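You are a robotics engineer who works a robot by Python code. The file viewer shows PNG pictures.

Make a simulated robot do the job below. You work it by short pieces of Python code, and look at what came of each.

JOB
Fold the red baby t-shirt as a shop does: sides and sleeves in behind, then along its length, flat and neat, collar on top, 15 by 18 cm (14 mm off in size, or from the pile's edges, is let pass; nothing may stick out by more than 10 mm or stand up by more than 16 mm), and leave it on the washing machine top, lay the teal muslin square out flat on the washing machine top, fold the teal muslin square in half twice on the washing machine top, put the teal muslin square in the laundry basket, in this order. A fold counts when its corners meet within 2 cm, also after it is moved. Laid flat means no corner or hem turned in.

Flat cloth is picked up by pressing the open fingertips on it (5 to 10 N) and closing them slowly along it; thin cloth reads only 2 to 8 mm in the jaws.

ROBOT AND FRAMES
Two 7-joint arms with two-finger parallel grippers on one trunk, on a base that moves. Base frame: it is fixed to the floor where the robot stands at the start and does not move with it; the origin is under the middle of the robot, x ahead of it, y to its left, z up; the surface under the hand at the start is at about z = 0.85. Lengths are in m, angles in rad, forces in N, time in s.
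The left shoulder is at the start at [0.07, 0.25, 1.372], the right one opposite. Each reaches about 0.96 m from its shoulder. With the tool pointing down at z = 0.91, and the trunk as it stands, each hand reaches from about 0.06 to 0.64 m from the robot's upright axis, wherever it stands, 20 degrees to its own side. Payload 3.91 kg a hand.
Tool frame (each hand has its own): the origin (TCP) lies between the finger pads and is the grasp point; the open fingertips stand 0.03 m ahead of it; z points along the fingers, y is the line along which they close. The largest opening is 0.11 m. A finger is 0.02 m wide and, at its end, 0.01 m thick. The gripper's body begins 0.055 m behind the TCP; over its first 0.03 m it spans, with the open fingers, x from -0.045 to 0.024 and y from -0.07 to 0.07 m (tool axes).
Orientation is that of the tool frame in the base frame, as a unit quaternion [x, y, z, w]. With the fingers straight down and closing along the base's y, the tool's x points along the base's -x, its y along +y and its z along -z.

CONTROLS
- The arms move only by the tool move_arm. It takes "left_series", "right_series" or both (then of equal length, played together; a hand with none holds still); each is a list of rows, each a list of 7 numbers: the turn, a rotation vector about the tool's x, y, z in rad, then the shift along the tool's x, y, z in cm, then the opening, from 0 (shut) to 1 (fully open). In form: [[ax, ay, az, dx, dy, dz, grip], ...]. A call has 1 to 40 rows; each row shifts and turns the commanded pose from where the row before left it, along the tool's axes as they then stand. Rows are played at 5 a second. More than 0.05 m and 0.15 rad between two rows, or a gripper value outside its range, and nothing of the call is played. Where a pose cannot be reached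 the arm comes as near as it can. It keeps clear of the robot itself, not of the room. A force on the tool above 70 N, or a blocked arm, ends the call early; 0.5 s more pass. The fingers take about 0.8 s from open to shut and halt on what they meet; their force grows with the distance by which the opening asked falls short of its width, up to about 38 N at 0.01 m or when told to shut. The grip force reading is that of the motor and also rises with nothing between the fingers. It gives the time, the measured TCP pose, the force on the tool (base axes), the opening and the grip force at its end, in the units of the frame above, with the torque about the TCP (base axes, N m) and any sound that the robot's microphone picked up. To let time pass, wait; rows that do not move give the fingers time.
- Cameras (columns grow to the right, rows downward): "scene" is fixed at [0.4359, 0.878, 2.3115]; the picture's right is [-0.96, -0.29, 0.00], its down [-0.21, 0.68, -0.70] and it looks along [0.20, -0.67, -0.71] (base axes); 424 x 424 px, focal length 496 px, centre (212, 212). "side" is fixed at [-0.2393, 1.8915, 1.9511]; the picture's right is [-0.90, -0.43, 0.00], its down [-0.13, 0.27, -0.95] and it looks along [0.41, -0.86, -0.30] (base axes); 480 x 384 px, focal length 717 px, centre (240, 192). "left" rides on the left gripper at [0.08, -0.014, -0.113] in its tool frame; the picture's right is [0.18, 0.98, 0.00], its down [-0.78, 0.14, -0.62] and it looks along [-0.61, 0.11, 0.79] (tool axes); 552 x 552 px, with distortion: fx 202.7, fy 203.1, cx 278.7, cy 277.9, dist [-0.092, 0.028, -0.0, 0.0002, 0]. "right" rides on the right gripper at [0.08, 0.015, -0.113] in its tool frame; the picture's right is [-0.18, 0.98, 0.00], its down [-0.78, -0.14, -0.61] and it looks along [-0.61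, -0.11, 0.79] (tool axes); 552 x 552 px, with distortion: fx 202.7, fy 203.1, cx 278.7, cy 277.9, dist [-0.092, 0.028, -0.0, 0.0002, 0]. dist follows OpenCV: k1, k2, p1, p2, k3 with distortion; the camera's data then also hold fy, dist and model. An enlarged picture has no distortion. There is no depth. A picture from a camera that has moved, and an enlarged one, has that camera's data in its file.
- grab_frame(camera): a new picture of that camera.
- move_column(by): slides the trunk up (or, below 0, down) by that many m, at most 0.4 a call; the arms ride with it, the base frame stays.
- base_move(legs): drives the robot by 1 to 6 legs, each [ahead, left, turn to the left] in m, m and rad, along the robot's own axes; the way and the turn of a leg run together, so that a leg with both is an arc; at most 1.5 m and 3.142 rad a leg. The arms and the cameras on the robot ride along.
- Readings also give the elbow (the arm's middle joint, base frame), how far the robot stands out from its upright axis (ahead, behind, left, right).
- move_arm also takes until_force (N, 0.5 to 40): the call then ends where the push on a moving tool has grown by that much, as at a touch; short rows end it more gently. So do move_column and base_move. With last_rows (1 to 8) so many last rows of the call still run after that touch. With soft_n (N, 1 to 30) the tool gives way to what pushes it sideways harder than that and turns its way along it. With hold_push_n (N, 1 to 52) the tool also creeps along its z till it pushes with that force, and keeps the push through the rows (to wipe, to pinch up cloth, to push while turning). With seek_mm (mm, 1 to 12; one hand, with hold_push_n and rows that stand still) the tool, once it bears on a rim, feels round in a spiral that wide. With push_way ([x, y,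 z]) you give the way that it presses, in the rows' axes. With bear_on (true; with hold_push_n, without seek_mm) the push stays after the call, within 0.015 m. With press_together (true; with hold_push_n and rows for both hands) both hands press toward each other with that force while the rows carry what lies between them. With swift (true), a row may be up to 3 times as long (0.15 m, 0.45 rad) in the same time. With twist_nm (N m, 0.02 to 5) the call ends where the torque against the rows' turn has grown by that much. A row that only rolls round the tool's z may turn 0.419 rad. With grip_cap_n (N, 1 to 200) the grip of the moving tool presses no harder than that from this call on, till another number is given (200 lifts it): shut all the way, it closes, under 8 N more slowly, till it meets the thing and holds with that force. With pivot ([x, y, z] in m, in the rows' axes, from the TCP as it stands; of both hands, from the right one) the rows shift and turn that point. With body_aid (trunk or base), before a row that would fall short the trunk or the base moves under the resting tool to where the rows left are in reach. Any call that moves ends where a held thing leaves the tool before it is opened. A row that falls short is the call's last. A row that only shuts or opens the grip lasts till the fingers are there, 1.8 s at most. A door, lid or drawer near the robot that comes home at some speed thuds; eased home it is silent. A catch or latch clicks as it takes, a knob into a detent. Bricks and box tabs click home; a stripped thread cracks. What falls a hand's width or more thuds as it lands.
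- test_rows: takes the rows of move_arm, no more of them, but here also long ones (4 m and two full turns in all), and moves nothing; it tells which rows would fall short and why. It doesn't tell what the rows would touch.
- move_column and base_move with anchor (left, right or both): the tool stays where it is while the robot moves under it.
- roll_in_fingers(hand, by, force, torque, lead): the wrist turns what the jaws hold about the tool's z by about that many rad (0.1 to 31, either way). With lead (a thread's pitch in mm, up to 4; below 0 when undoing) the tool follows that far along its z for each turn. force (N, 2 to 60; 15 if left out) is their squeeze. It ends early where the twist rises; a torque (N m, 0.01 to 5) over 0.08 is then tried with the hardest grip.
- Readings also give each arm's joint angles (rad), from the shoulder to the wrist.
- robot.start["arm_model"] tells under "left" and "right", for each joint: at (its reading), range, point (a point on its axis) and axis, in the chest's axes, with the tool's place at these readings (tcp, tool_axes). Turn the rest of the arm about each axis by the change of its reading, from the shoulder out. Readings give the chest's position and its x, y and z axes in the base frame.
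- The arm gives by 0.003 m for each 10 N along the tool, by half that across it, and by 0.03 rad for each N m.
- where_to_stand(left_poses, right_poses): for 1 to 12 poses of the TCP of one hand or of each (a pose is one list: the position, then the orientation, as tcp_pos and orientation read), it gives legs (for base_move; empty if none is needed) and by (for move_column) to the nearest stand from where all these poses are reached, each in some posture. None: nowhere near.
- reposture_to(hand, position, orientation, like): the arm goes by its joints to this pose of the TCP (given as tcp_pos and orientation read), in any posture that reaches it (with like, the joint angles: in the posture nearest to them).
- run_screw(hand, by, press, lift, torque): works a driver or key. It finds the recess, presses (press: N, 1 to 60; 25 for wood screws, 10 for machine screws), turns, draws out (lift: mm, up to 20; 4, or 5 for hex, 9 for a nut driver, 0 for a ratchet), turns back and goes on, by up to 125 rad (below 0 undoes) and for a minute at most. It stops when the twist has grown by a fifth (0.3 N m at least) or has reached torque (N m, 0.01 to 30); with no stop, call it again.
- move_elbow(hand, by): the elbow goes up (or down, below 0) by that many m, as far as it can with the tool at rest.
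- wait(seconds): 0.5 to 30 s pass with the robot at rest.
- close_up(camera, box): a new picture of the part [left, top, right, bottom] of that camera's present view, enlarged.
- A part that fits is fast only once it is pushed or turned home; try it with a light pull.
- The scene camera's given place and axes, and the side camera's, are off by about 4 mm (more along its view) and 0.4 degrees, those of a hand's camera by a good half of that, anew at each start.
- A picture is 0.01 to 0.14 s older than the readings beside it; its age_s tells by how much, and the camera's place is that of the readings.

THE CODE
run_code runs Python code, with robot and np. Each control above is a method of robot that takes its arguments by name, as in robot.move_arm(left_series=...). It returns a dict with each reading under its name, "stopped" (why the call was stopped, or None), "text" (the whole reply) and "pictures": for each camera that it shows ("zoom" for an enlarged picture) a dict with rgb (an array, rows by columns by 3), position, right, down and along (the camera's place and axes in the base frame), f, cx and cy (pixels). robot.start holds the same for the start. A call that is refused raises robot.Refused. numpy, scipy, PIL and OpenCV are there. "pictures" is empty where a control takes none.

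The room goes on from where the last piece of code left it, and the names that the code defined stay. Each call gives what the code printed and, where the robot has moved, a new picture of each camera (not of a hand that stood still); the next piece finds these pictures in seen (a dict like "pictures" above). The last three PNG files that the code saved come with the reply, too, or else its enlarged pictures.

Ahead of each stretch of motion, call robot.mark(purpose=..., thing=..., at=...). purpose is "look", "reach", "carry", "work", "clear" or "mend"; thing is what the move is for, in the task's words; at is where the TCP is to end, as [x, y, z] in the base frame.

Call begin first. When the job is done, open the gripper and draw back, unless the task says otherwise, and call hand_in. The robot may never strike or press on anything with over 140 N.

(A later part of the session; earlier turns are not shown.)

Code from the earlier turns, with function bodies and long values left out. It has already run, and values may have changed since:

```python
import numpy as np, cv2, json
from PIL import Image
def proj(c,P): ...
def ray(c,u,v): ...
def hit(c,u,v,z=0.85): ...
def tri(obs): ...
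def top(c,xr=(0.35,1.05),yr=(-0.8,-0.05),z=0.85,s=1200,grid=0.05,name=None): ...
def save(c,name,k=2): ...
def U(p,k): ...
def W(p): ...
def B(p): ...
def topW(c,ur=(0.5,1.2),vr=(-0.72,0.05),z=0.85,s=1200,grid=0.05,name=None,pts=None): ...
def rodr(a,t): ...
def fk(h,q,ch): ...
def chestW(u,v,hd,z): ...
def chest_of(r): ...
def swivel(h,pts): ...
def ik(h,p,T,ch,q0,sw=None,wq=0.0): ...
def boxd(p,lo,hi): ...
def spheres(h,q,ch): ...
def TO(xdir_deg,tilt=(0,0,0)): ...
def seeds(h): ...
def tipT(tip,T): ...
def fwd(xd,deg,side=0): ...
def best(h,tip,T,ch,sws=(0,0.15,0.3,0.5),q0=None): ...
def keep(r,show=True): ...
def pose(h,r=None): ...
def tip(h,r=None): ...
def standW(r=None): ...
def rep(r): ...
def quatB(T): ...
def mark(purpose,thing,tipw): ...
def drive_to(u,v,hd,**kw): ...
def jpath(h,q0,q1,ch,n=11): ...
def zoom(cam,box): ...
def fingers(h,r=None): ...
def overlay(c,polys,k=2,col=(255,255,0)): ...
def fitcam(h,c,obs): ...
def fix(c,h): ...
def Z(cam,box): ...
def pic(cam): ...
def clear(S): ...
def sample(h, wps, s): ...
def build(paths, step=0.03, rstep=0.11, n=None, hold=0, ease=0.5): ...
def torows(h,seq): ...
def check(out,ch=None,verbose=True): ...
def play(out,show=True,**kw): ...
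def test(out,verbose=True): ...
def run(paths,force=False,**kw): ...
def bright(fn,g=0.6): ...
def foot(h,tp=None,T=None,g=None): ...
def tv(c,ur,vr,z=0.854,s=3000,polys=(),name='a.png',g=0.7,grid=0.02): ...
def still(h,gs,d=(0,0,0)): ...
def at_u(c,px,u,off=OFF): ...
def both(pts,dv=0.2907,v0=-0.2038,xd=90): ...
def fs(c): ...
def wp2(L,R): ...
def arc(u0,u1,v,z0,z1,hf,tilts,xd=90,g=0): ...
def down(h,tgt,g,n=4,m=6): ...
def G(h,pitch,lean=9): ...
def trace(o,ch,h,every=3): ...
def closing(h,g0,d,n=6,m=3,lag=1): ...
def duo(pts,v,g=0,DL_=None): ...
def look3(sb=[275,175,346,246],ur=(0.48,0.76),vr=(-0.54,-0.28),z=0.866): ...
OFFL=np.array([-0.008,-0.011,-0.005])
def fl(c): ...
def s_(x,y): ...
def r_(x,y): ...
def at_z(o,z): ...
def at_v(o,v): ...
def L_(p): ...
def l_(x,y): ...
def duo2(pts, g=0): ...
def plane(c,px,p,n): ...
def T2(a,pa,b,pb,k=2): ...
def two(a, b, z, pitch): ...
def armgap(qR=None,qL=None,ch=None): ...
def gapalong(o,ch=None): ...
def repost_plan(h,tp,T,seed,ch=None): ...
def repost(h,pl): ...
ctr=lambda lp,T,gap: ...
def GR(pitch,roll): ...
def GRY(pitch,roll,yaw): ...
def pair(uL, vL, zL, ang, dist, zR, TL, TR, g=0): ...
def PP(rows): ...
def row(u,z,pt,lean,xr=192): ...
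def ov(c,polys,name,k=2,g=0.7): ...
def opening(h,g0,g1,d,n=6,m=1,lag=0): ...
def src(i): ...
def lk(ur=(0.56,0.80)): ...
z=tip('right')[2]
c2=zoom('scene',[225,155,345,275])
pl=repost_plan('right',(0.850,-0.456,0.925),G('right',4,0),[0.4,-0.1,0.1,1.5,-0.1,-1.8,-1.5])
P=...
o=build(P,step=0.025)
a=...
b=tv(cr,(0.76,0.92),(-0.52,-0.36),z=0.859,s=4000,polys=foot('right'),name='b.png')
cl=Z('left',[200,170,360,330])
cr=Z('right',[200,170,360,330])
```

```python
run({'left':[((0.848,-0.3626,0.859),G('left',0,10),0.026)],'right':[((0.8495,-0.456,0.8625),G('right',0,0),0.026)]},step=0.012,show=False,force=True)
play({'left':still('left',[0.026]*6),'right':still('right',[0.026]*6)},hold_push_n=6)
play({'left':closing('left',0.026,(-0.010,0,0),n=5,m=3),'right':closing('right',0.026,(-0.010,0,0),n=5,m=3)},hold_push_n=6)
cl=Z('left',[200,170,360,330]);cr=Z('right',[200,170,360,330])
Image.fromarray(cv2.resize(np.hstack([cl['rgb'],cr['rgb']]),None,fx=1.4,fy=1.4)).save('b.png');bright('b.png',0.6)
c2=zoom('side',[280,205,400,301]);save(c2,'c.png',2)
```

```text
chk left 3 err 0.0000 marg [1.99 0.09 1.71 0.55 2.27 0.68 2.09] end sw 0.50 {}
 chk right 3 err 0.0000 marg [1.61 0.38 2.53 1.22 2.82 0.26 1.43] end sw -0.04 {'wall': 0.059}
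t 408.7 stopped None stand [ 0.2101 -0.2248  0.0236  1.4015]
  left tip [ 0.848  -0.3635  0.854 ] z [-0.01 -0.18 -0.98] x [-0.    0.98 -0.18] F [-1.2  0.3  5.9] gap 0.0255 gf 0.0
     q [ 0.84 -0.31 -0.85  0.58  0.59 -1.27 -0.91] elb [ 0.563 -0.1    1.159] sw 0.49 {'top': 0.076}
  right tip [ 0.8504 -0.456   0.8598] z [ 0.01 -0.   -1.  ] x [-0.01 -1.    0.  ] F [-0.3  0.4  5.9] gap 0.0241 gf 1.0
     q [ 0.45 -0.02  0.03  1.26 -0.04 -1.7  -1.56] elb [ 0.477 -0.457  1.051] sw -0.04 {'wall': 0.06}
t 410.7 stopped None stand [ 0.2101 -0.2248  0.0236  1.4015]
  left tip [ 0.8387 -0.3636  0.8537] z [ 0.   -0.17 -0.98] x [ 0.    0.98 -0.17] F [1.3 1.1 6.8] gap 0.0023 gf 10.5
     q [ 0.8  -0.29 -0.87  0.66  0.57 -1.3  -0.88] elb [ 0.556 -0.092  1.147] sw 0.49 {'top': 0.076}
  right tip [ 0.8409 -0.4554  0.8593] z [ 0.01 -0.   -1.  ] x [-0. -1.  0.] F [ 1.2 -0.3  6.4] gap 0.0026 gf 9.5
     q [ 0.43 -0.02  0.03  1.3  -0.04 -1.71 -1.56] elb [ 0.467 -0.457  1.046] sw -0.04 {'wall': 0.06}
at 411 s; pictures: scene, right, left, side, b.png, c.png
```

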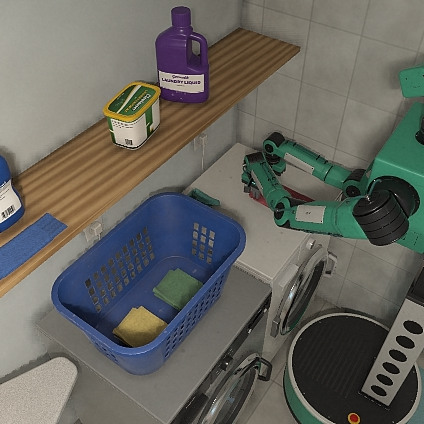

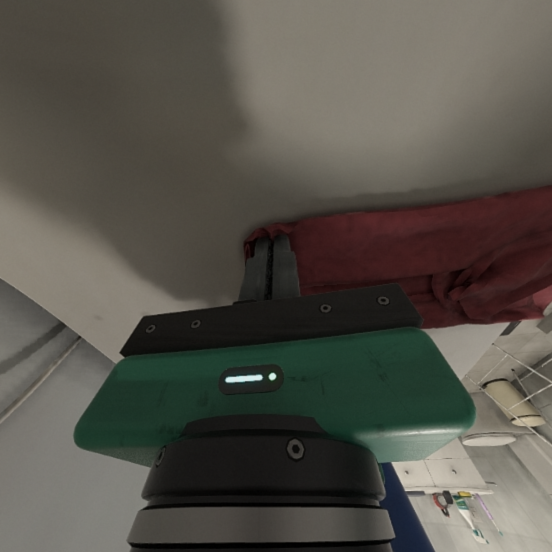

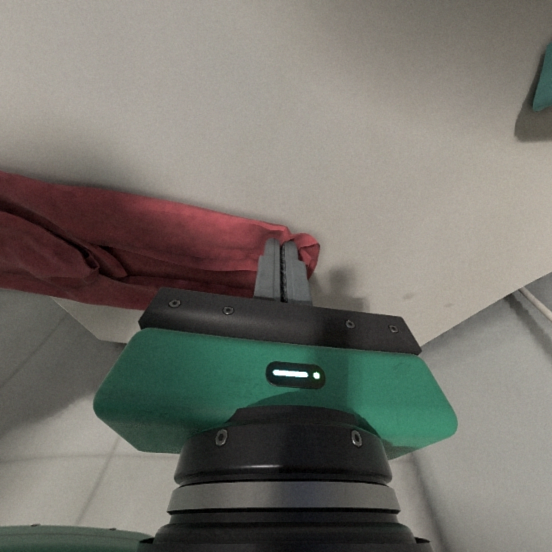

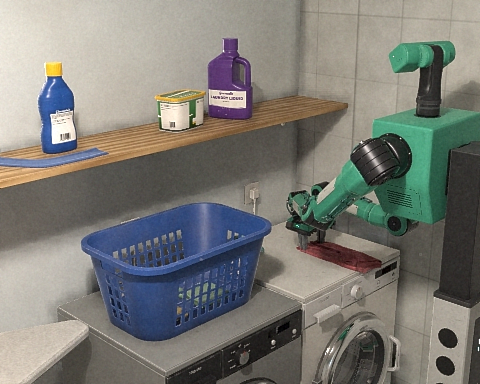

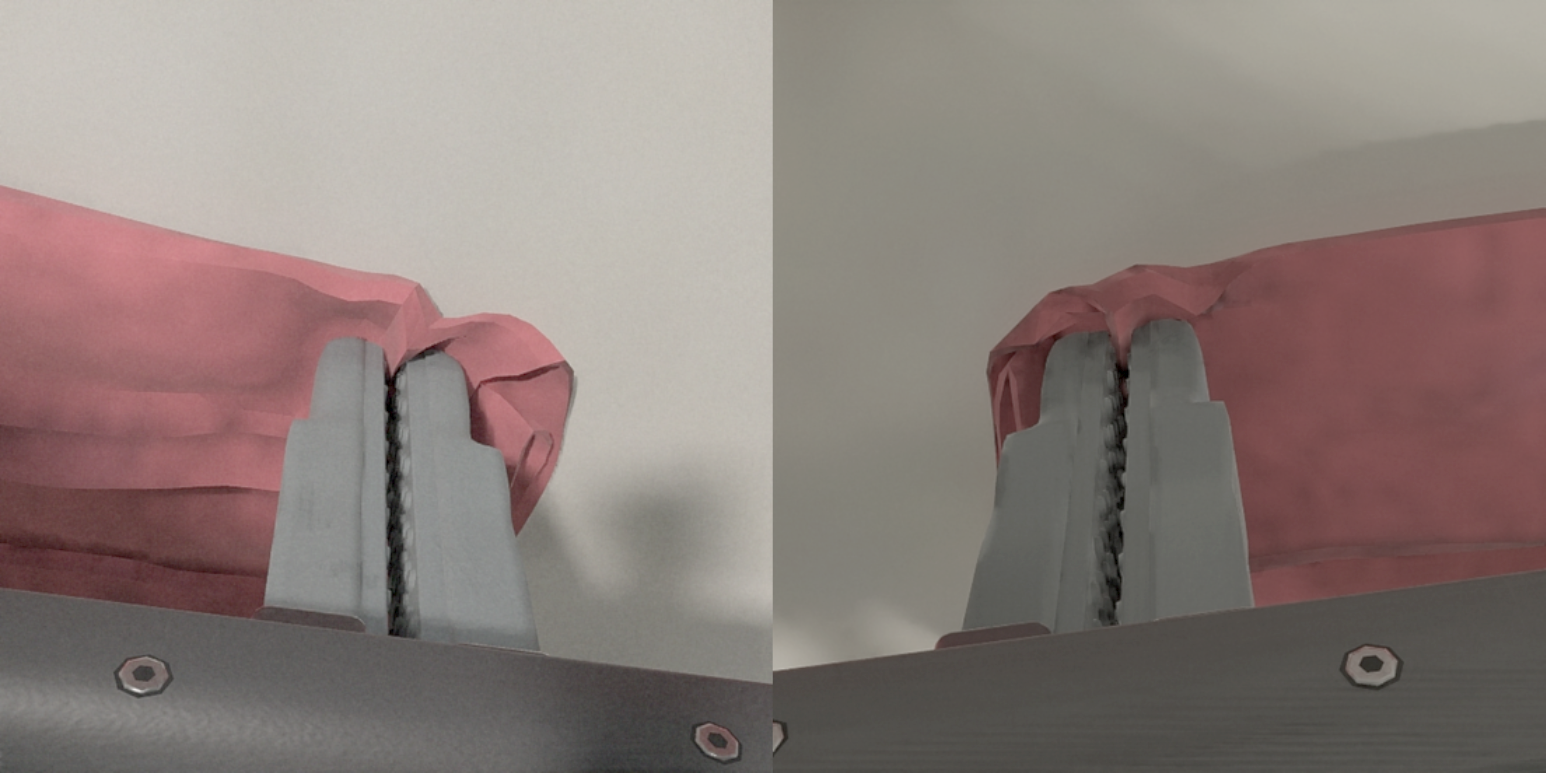

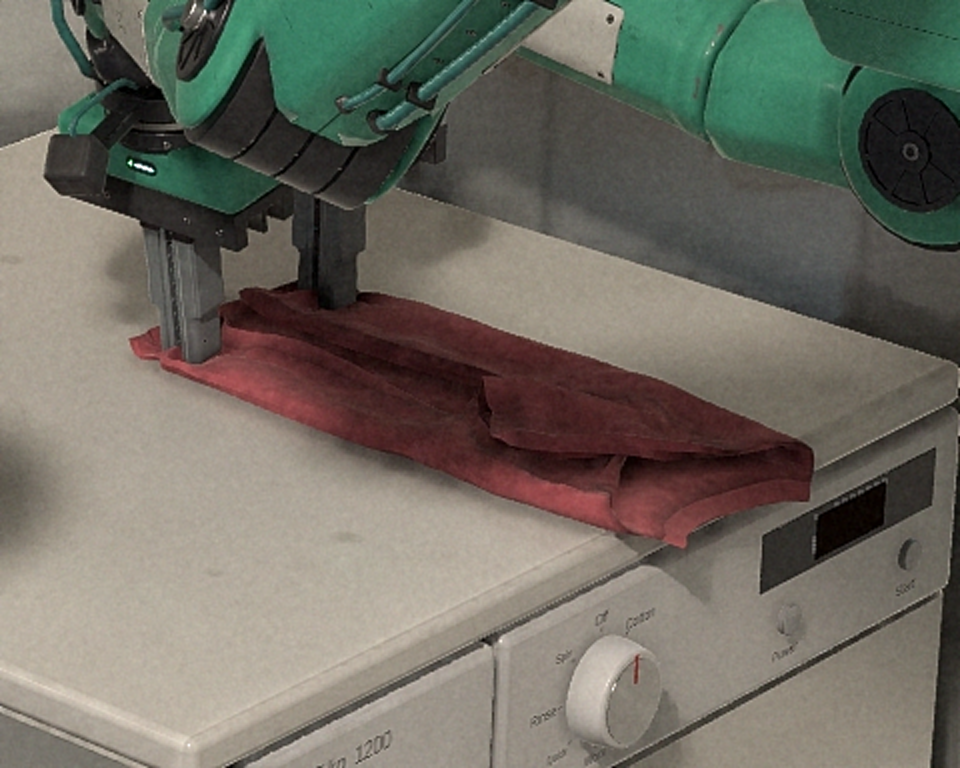

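```python
mark('work','red baby t-shirt',(0.583,-0.452,0.885))
DL=tip('left')-tip('right');print(DL)
def duo3(pts,g=0,d=None):
    d=DL if d is None else d
    return {'right':[((u,v,z),G('right',p,0),g) for u,v,z,p in pts],'left':[(np.array((u,v,z))+d,G('left',p,10),g) for u,v,z,p in pts]}
r=run(duo3([(0.832,-0.455,0.885,4),(0.815,-0.4545,0.912,10)]),step=0.016)
cl=Z('left',[180,150,380,350]);cr=Z('right',[180,150,380,350])
Image.fromarray(cv2.resize(np.hstack([cl['rgb'],cr['rgb']]),None,fx=1.4,fy=1.4)).save('b.png');bright('b.png',0.6)
c2=zoom('side',[285,215,365,279]);save(c2,'c.png',2)
```

```text
[-0.0022  0.0918 -0.0056]
 chk right 5 err 0.0000 marg [1.45 0.37 2.54 0.9  2.83 0.27 1.43] end sw -0.04 {'wall': 0.06}
 chk left 5 err 0.0000 marg [1.84 0.13 1.62 0.67 2.3  0.6  2.14] end sw 0.51 {}
t 412.3 stopped None stand [ 0.2101 -0.2248  0.0236  1.4014]
  left tip [ 0.8116 -0.3624  0.9039] z [ 0.17 -0.17 -0.97] x [ 0.02  0.99 -0.17] F [-0.   0.7  0.1] gap 0.0023 gf 9.9
     q [ 0.68 -0.15 -0.94  1.13  0.44 -1.42 -0.69] elb [ 0.53  -0.043  1.104] sw 0.50 {'basket': 0.076}
  right tip [ 0.8139 -0.4549  0.9097] z [ 0.17 -0.   -0.99] x [ 0. -1.  0.] F [-0.1  0.1 -0.5] gap 0.0026 gf 8.9
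     q [ 0.29 -0.02  0.01  1.62 -0.03 -1.74 -1.56] elb [ 0.417 -0.458  1.024] sw -0.03 {'wall': 0.061}
at 412 s; pictures: scene, right, left, side, b.png, c.png
```

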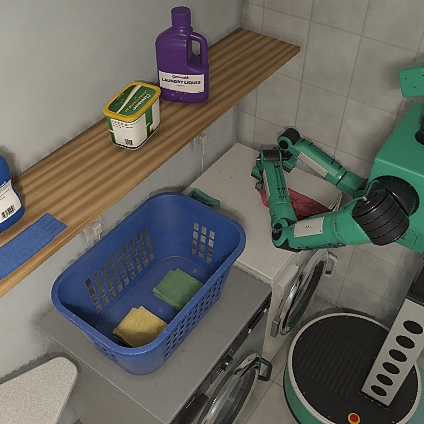

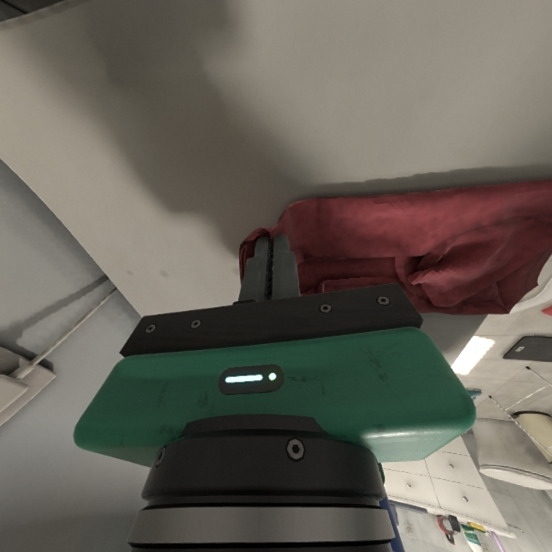

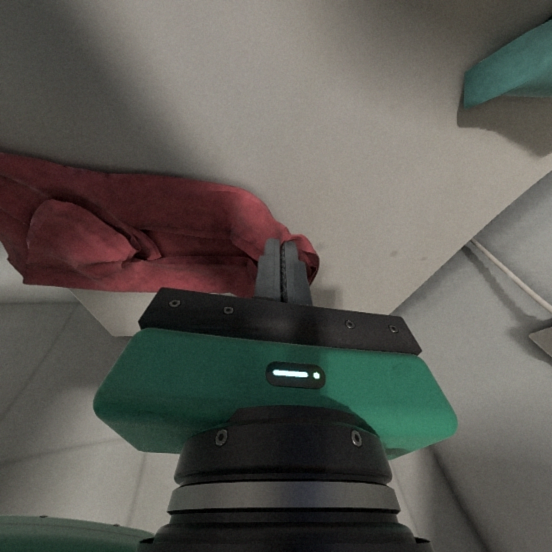

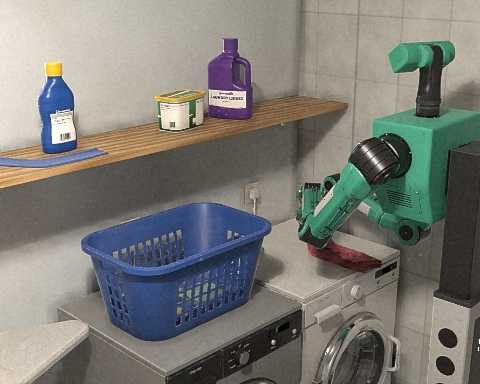

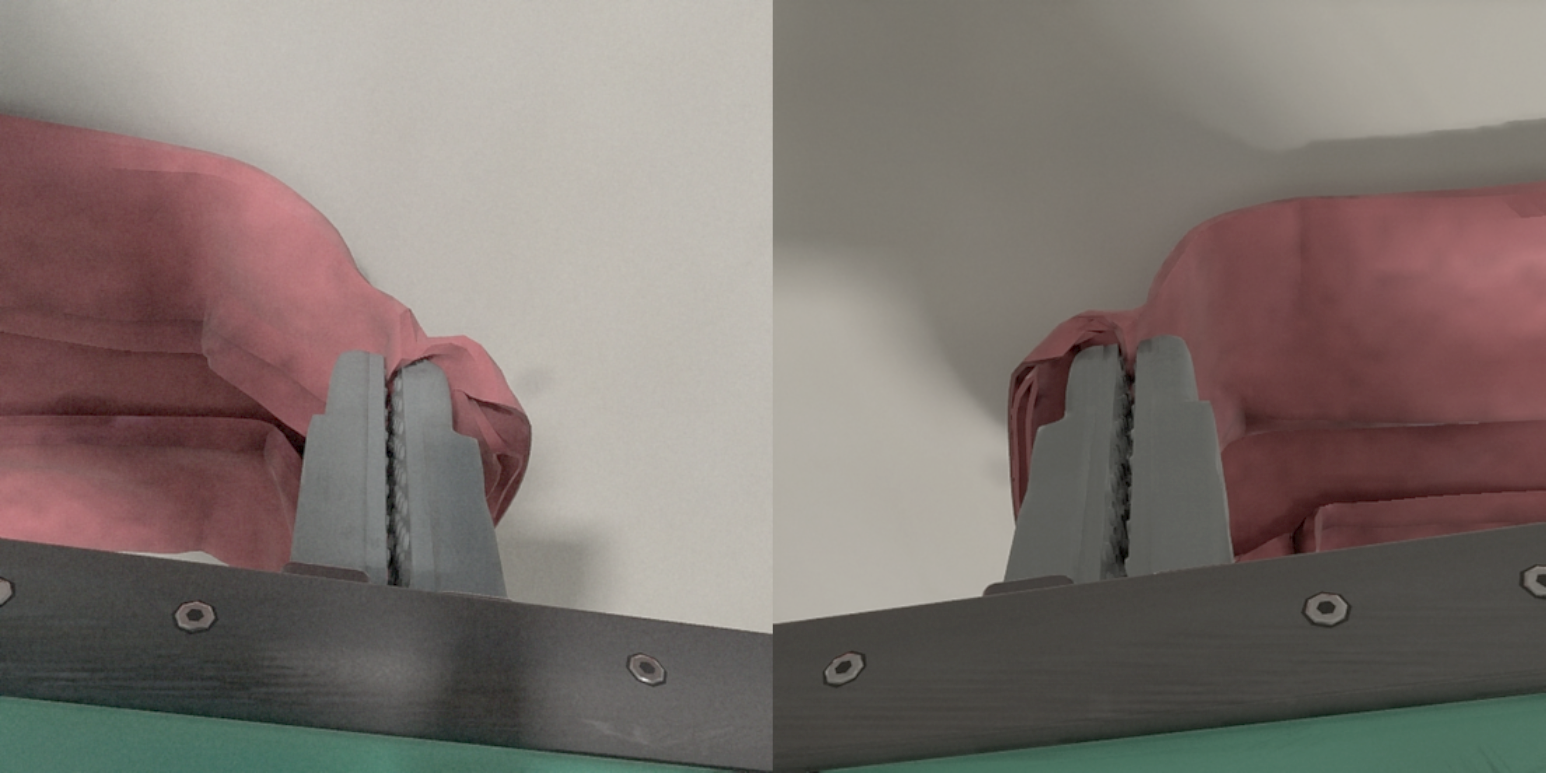

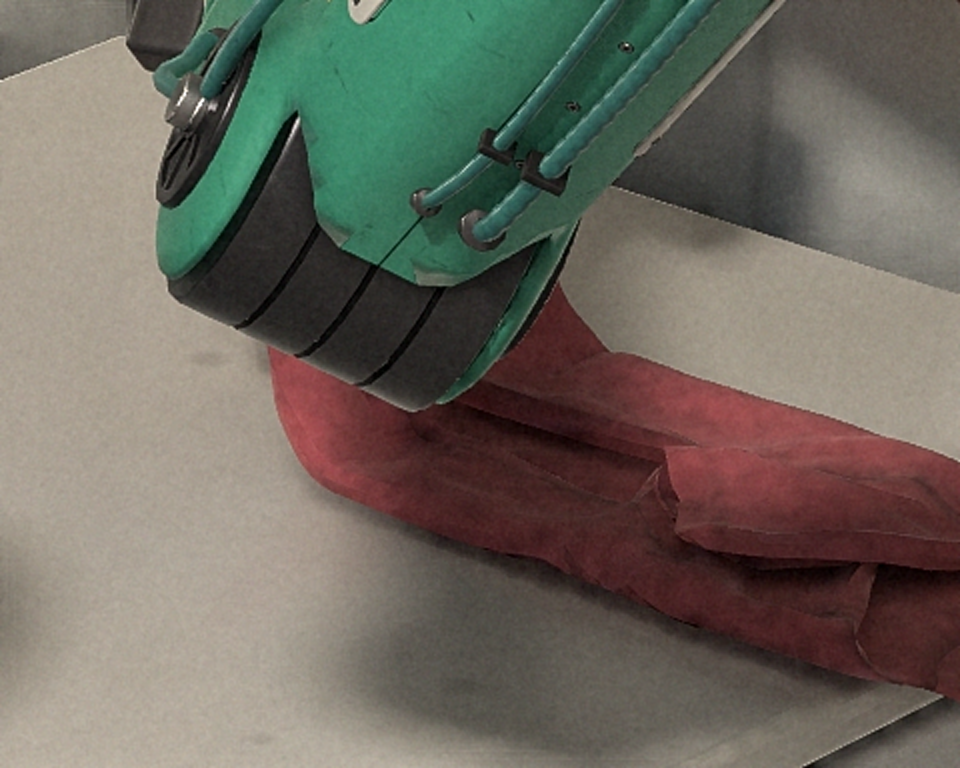

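```python
r=run(duo3([(0.775,-0.4535,0.950,20),(0.735,-0.452,0.984,30),(0.712,-0.451,0.993,36)]),step=0.018)
cl=pic('left');cr=pic('right');Image.fromarray(cv2.resize(np.hstack([cl['rgb'][60:400,60:460],cr['rgb'][60:400,110:510]]),None,fx=2,fy=2)).save('a.png');bright('a.png',0.65)
c2=zoom('side',[300,205,400,285]);save(c2,'b.png',2);c2=zoom('scene',[255,165,346,256]);save(c2,'c.png',2)
```

```text
chk right 9 err 0.0000 marg [1.02 0.37 2.54 0.29 2.81 0.28 1.44] end sw -0.04 {'wall': 0.06}
 chk left 9 err 0.0000 marg [1.66 0.26 1.38 0.76 2.45 0.48 2.33] end sw 0.54 {}
t 414.7 stopped None stand [ 0.2101 -0.2248  0.0236  1.4022]
  left tip [ 0.7103 -0.3581  0.988 ] z [ 0.58 -0.18 -0.8 ] x [ 0.1   0.98 -0.14] F [0.  0.9 0.4] gap 0.0023 gf 10.5
     q [ 0.51  0.01 -1.18  1.76 -0.03 -1.53 -0.42] elb [0.473 0.019 1.057] sw 0.54 {}
  right tip [ 0.7123 -0.4509  0.9918] z [ 0.59  0.   -0.81] x [ 0. -1. -0.] F [ 0.2 -1.3 -0.7] gap 0.0026 gf 8.7
     q [-0.14 -0.04 -0.02  2.23 -0.05 -1.46 -1.56] elb [ 0.249 -0.456  1.004] sw -0.05 {'wall': 0.065}
at 415 s; pictures: scene, right, left, side, a.png, b.png, c.png
```

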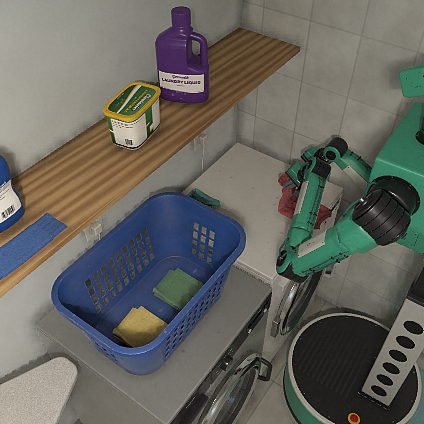

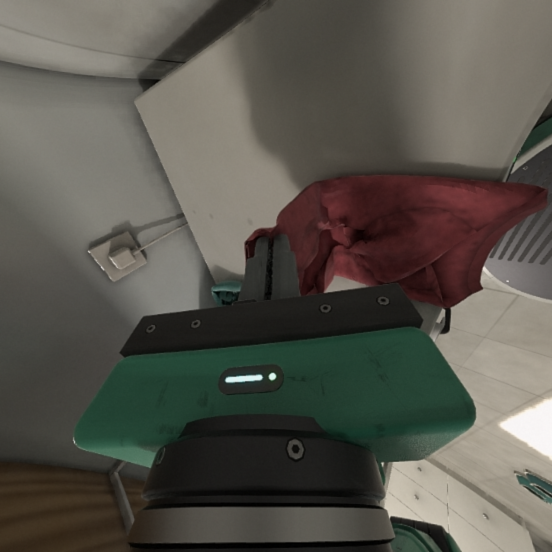

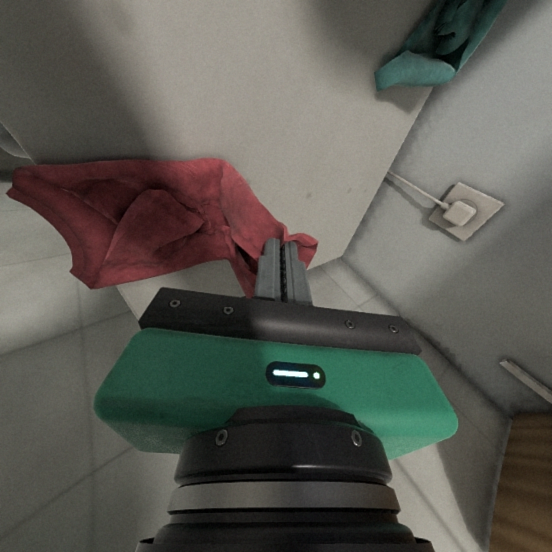

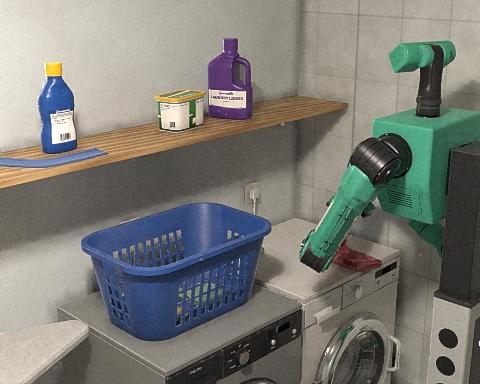

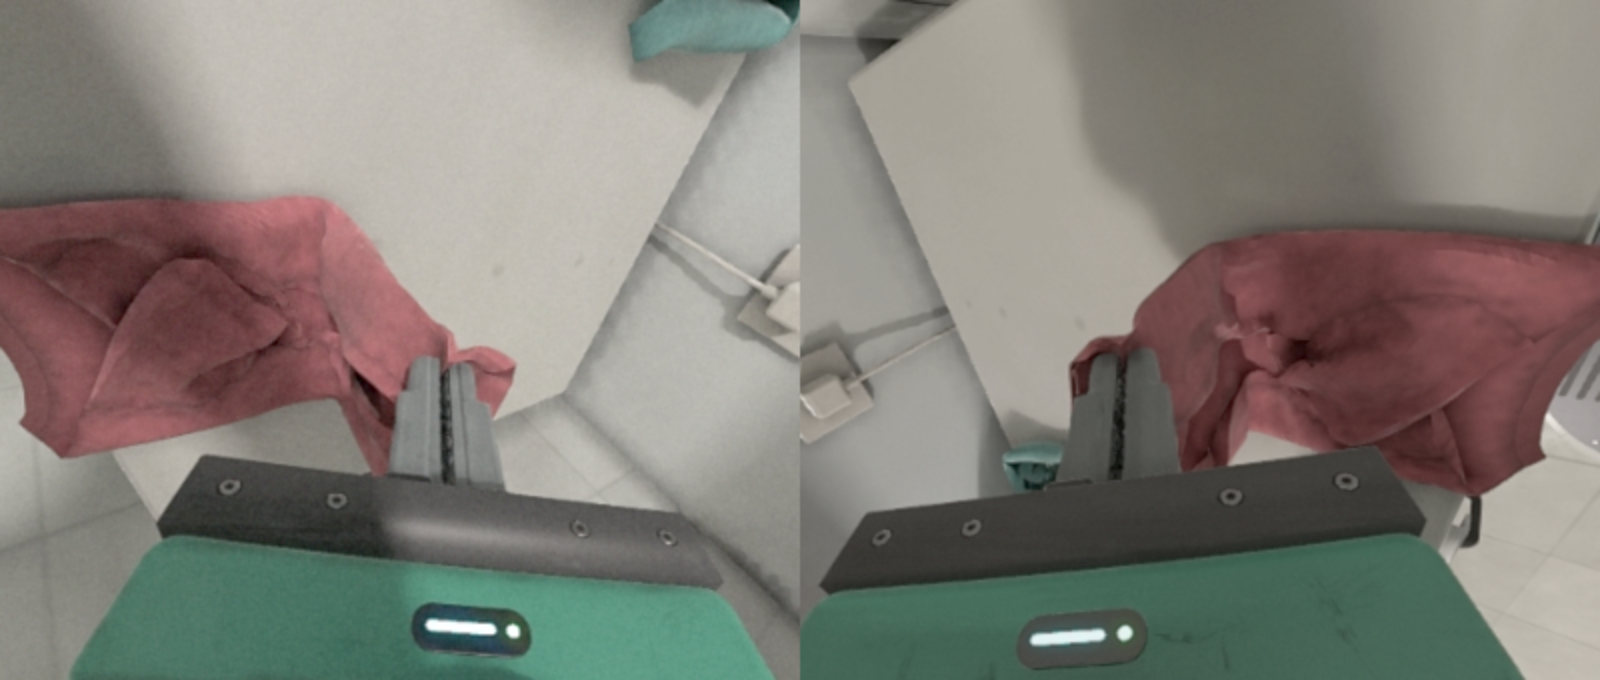

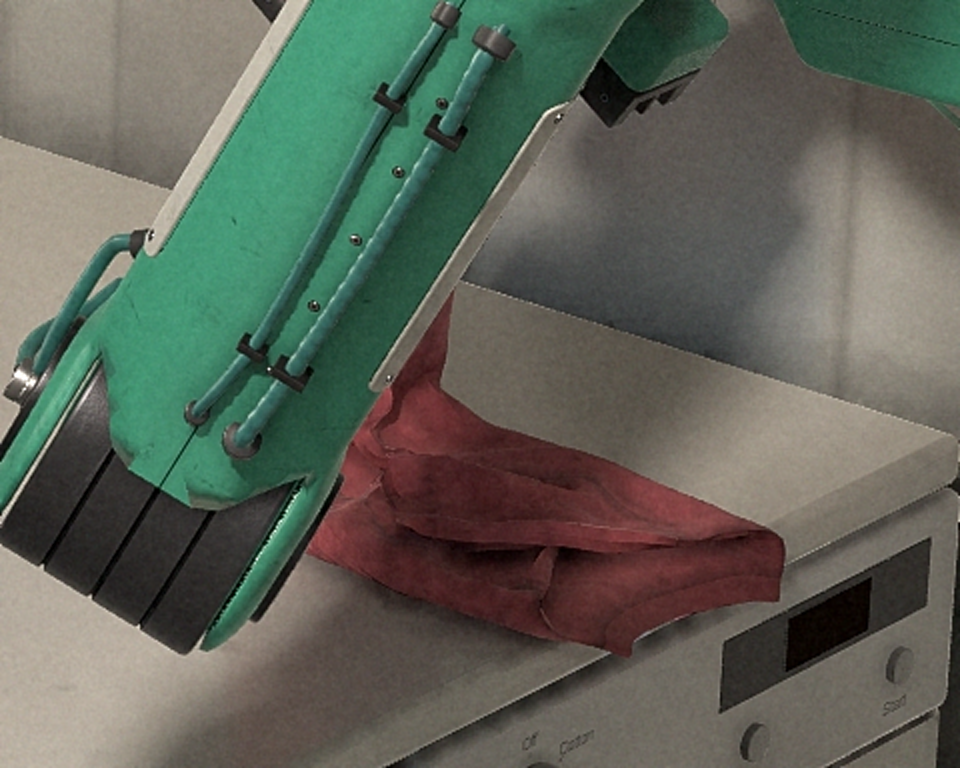

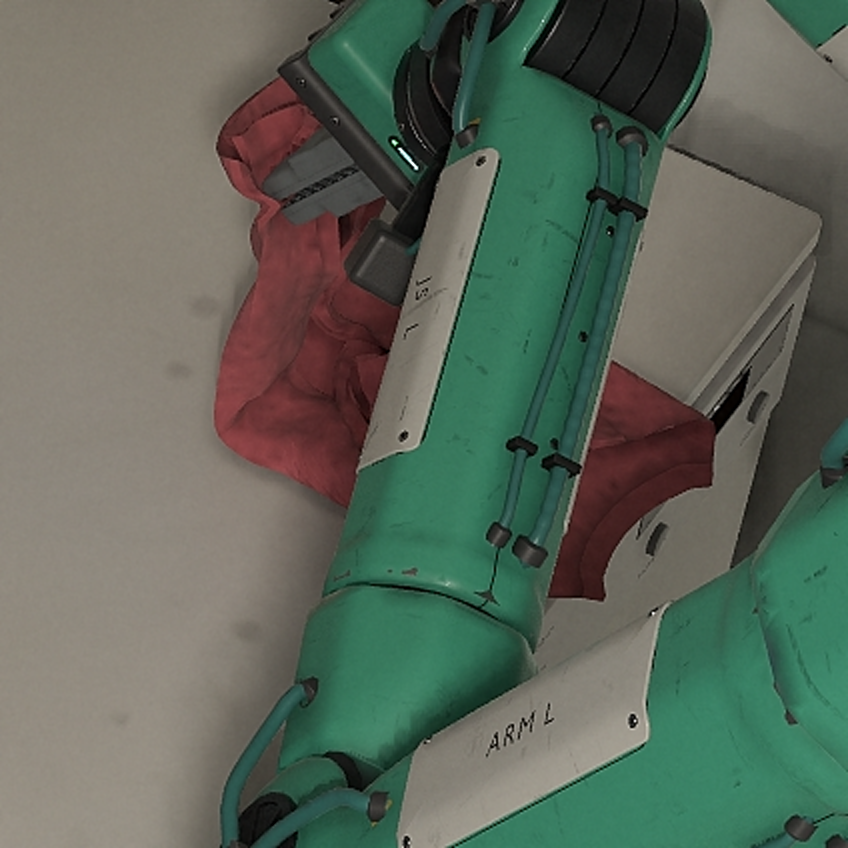

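```python
Sc=fs(c2);Sd=fs(zoom('side',[300,205,400,285]));Lc=fl(cl);Rc=cr
def TT_(*obs):
    P,e=tri(list(obs));return W(P).round(4),np.round(np.array(e)*1000,1)
print('kink L',TT_((Sc,*U((222,440),2)),(Lc,222.5,159)))
print('collar tip L',TT_((Sc,*U((603,598),2)),(Sd,*U((630,655),2))))
print('collar tip R',TT_((Sc,*U((711,484),2)),(Sd,*U((779,599),2))))
print('collar tip R',TT_((Sc,*U((711,484),2)),(Lc,70.5,272)))
print('inner kink R',TT_((Sd,*U((441,388),2)),(Lc,228,259.5)))
a=tv(Lc,(0.50,0.78),(-0.50,-0.28),z=0.862,s=3000,name='a.png');b=tv(Rc,(0.50,0.78),(-0.52,-0.30),z=0.862,s=3000,name='a.png');Image.fromarray(np.hstack([a,b])).save('a.png')
```

```text
kink L (array([ 0.7234, -0.3249,  0.8567]), array([3.6, 3.6]))
collar tip L (array([ 0.5409, -0.3465,  0.8485]), array([2.3, 2.3]))
collar tip R (array([ 0.5344, -0.4386,  0.8453]), array([2.5, 2.5]))
collar tip R (array([ 0.5388, -0.4464,  0.8348]), array([0.2, 0.2]))
inner kink R (array([ 0.7261, -0.4706,  0.872 ]), array([2.9, 2.9]))
at 415 s; pictures: a.png
```

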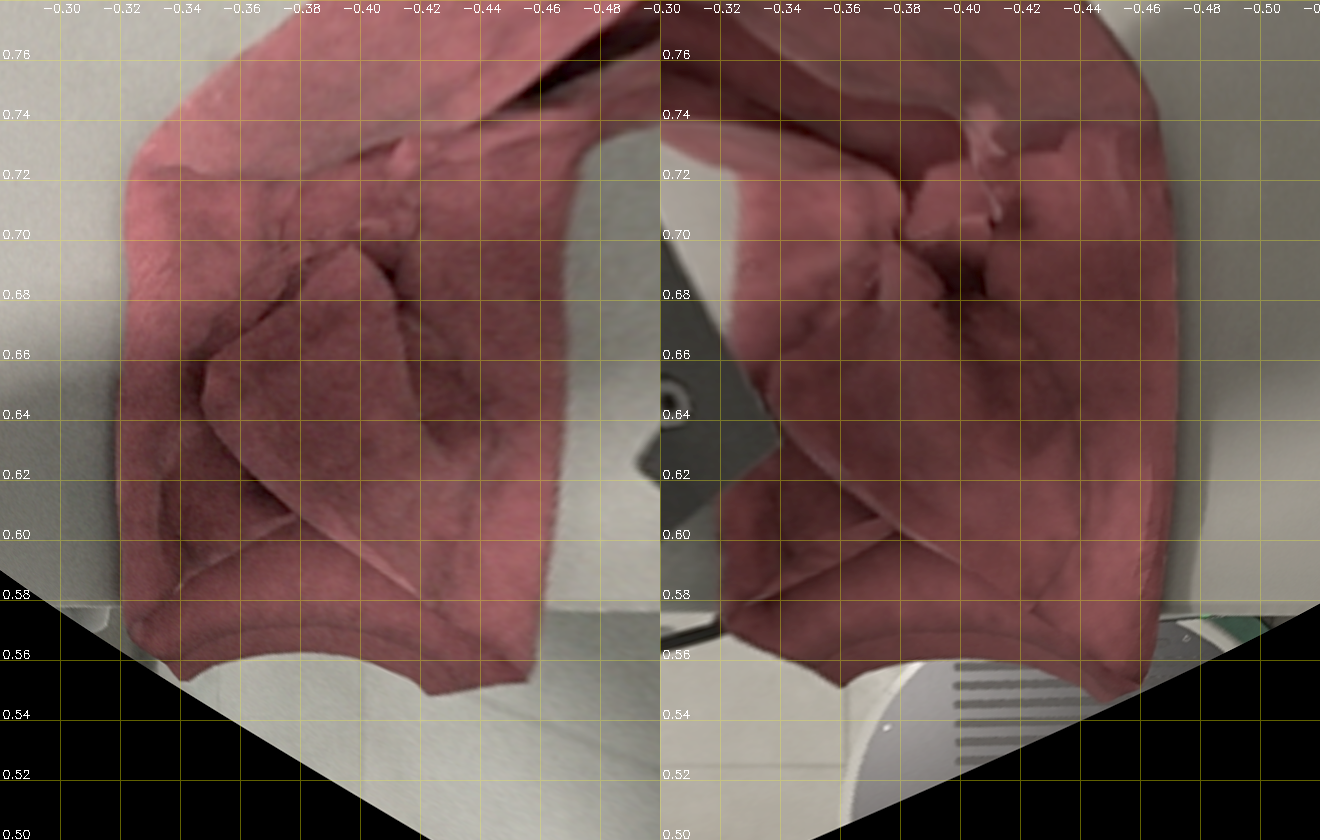

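```python
r=run(duo3([(0.700,-0.4505,1.008,40),(0.680,-0.450,1.007,44),(0.655,-0.449,0.990,49)]),step=0.014)
Lc=fl(pic('left'));Rc=pic('right')
a=tv(Lc,(0.50,0.78),(-0.50,-0.28),z=0.864,s=3000,name='a.png');b=tv(Rc,(0.50,0.78),(-0.52,-0.30),z=0.864,s=3000,name='a.png');Image.fromarray(np.hstack([a,b])).save('a.png')
c2=zoom('side',[300,205,400,285]);save(c2,'b.png',2);Sd=fs(c2);c2=zoom('scene',[255,165,346,256]);save(c2,'c.png',2);Sc=fs(c2)
```

```text
chk right 7 err 0.0000 marg [0.72 0.36 2.53 0.17 2.79 0.56 1.44] end sw -0.08 {'wall': 0.064}
 chk left 7 err 0.0000 marg [1.58 0.41 1.19 0.65 2.51 0.46 2.59] end sw 0.53 {}
t 416.6 stopped None stand [ 0.2101 -0.2248  0.0236  1.4021]
  left tip [ 0.6519 -0.3579  0.9836] z [ 0.74 -0.18 -0.64] x [ 0.13  0.98 -0.12] F [-0.4  0.4  0.2] gap 0.0023 gf 10.8
     q [ 0.42  0.06 -1.37  1.86 -0.36 -1.51 -0.28] elb [0.439 0.039 1.039] sw 0.52 {}
  right tip [ 0.6543 -0.449   0.9898] z [ 0.75 -0.01 -0.66] x [-0. -1.  0.] F [ 0.4 -1.5 -1. ] gap 0.0026 gf 9.2
     q [-0.44 -0.04 -0.04  2.35 -0.09 -1.05 -1.53] elb [ 0.131 -0.46   1.032] sw -0.08 {'wall': 0.068}
at 417 s; pictures: scene, right, left, side, a.png, b.png, c.png
```

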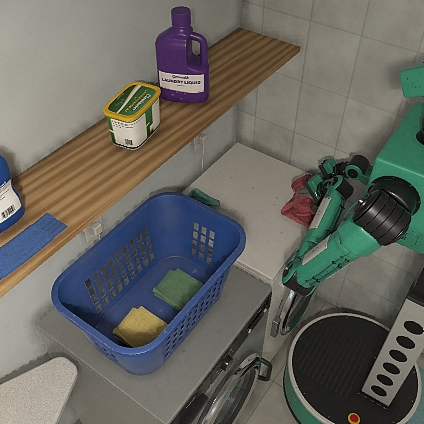

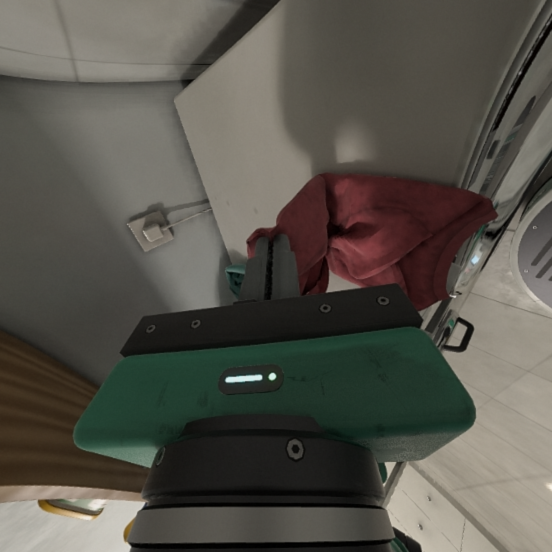

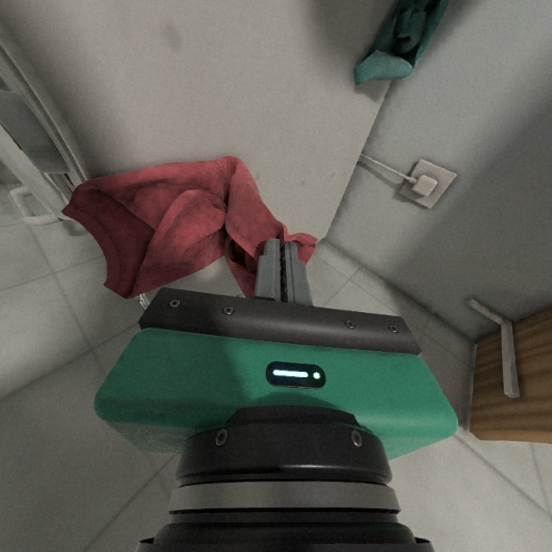

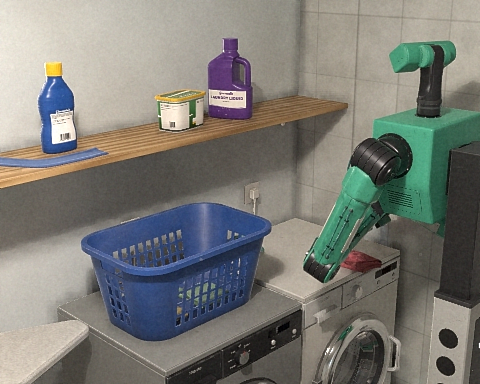

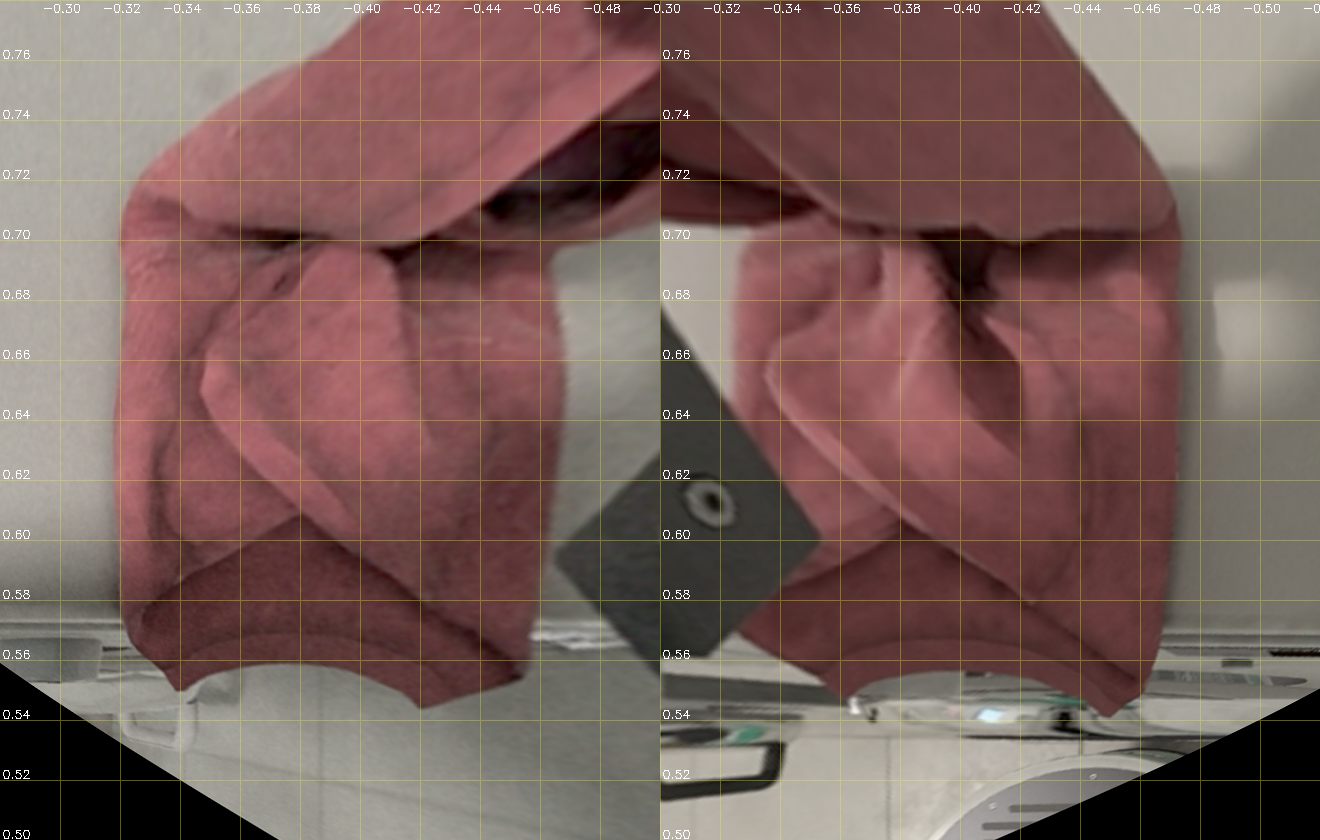

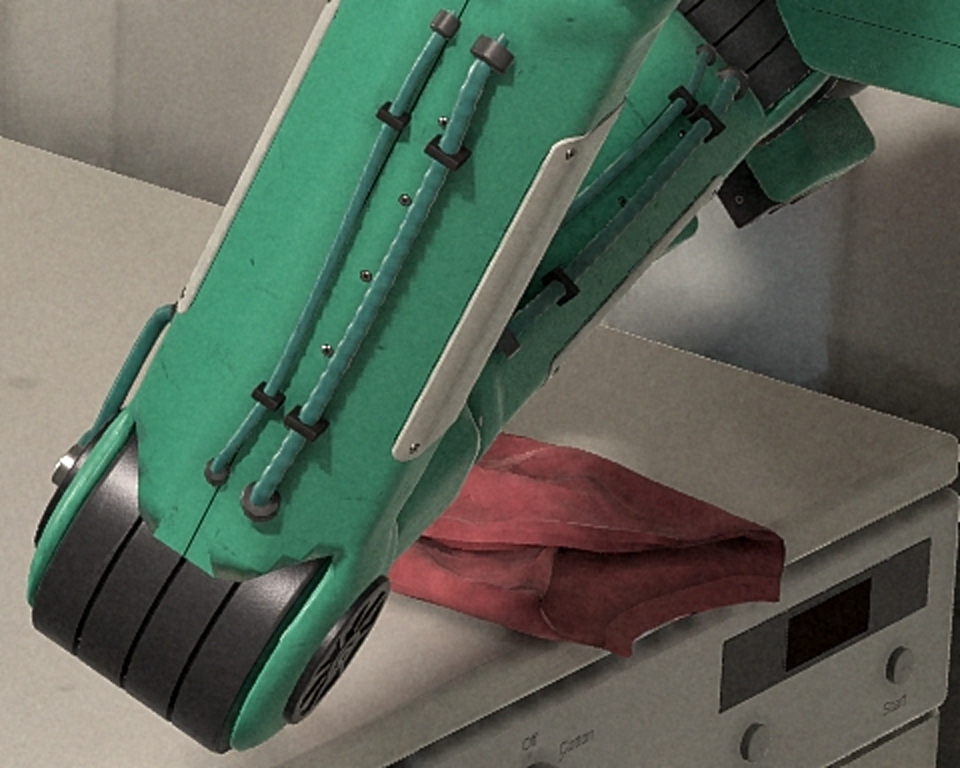

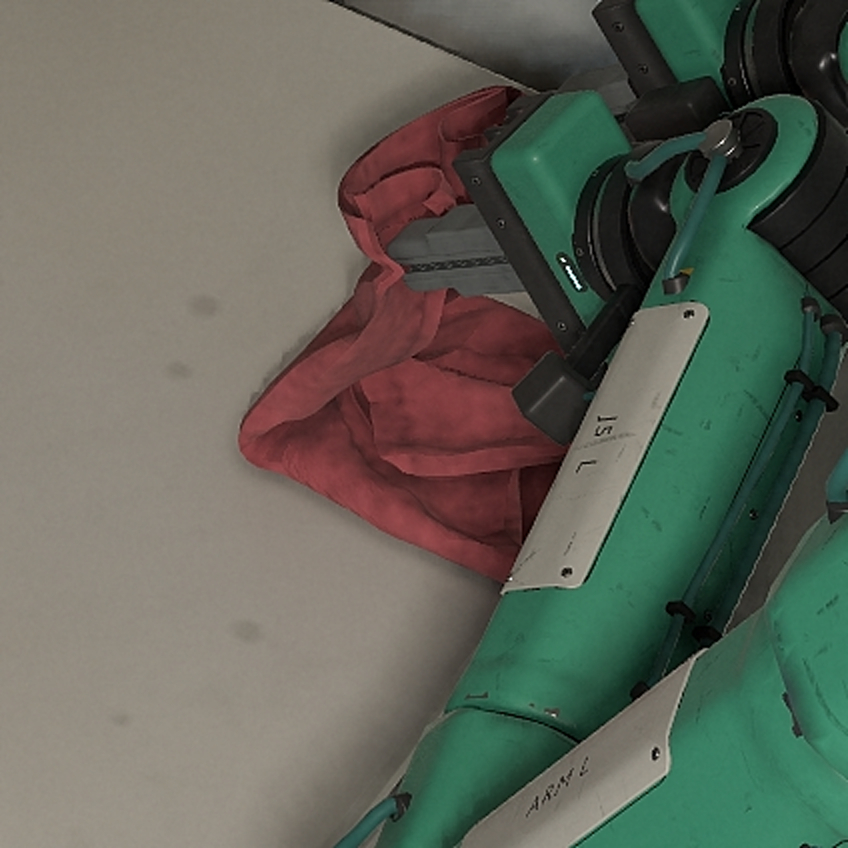

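```python
for z in (0.862,0.868,0.875): print(z,W(hit(Sc,*U((238,445),2),z=z)).round(4),W(hit(Sc,*U((300,335),2),z=z)).round(4))
cl=Z('left',[190,130,270,210]);cr=Z('right',[285,145,365,225])
Image.fromarray(cv2.resize(np.hstack([cl['rgb'],cr['rgb']]),None,fx=1.4,fy=1.4)).save('a.png');bright('a.png',0.6)
print(W(Lc['position']),W(Rc['position']))
```

```text
0.862 [ 0.71   -0.3202  0.862 ] [ 0.7222 -0.3964  0.862 ]
0.868 [ 0.7075 -0.3148  0.868 ] [ 0.7197 -0.3907  0.868 ]
0.875 [ 0.7047 -0.3085  0.875 ] [ 0.7168 -0.384   0.875 ]
[ 0.5537 -0.2406  1.059 ] [ 0.5357 -0.5268  1.0702]
at 417 s; pictures: a.png
```

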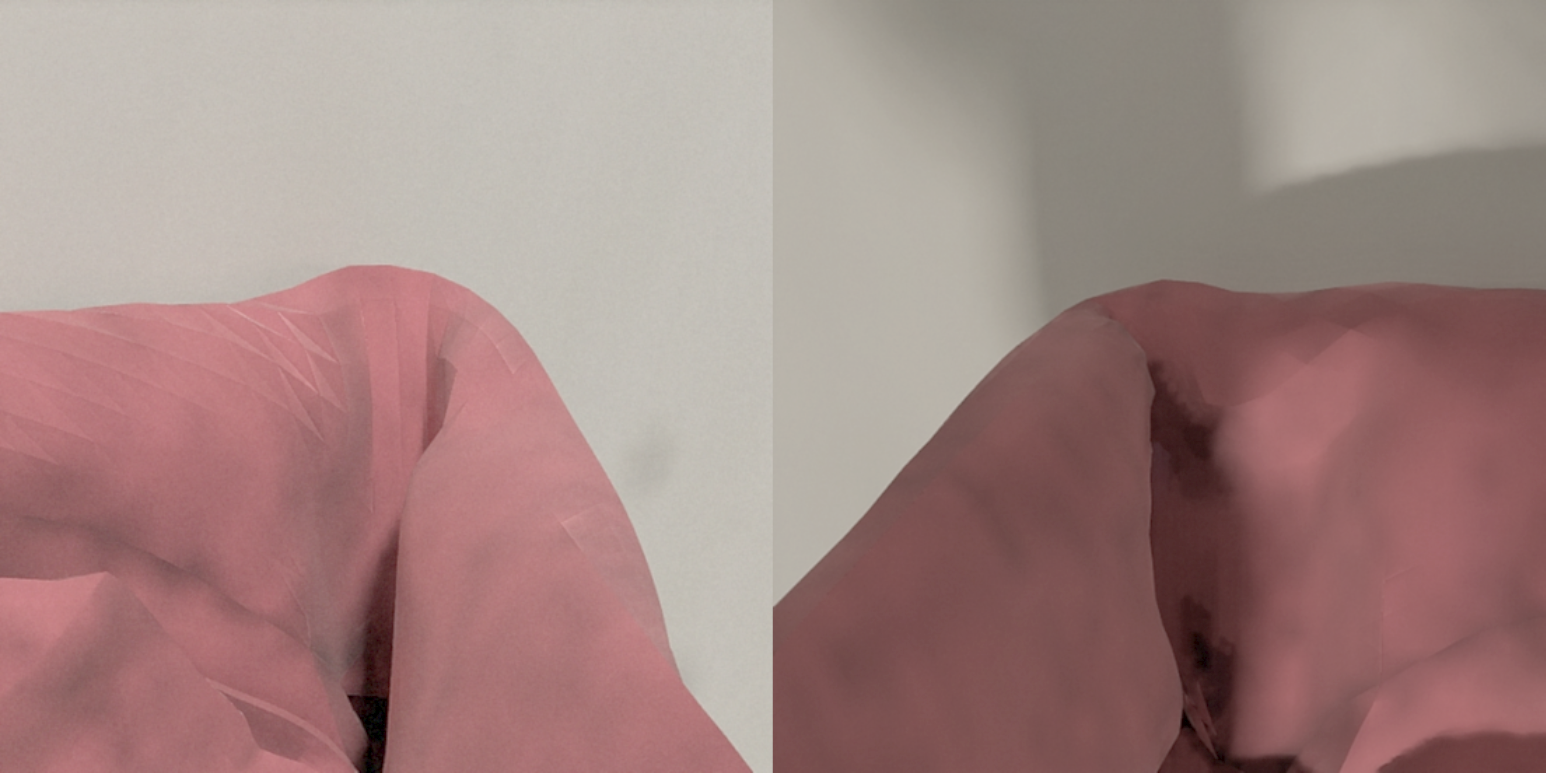

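```python
r=run(duo3([(0.632,-0.4485,0.987,52),(0.602,-0.4475,0.957,56),(0.580,-0.4465,0.920,59),(0.568,-0.446,0.894,61)]),step=0.014)
c2=zoom('scene',[275,175,346,246]);save(c2,'a.png',2);Sc=fs(c2);tv(Sc,(0.50,0.76),(-0.54,-0.28),z=0.866,s=3000,name='b.png')
cl=Z('left',[160,140,400,380]);cr=Z('right',[155,140,395,380])
Image.fromarray(cv2.resize(np.hstack([cl['rgb'],cr['rgb']]),None,fx=1.4,fy=1.4)).save('c.png');bright('c.png',0.65)
```

```text
chk right 12 err 0.0000 marg [0.38 0.35 2.52 0.15 2.73 0.99 1.47] end sw -0.26 {'wall': 0.067}
 chk left 12 err 0.0000 marg [1.43 0.47 0.95 0.64 2.07 0.49 2.73] end sw 0.42 {}
t 420.2 stopped None stand [ 0.2101 -0.2248  0.0236  1.4012]
  left tip [ 0.567  -0.3535  0.8874] z [ 0.86 -0.18 -0.48] x [ 0.16  0.98 -0.08] F [0.1 0.  0.1] gap 0.0023 gf 10.5
     q [ 0.28  0.11 -1.62  1.68 -0.79 -1.41  0.02] elb [0.381 0.056 1.017] sw 0.43 {}
  right tip [ 0.5689 -0.4462  0.8936] z [ 0.88 -0.   -0.48] x [-0. -1.  0.] F [ 0.2 -2.4 -0.5] gap 0.0023 gf 9.2
     q [-0.77 -0.05 -0.03  2.12 -0.14 -0.28 -1.48] elb [ 0.02  -0.456  1.102] sw -0.26 {'wall': 0.069}
at 420 s; pictures: scene, right, left, side, a.png, b.png, c.png
```

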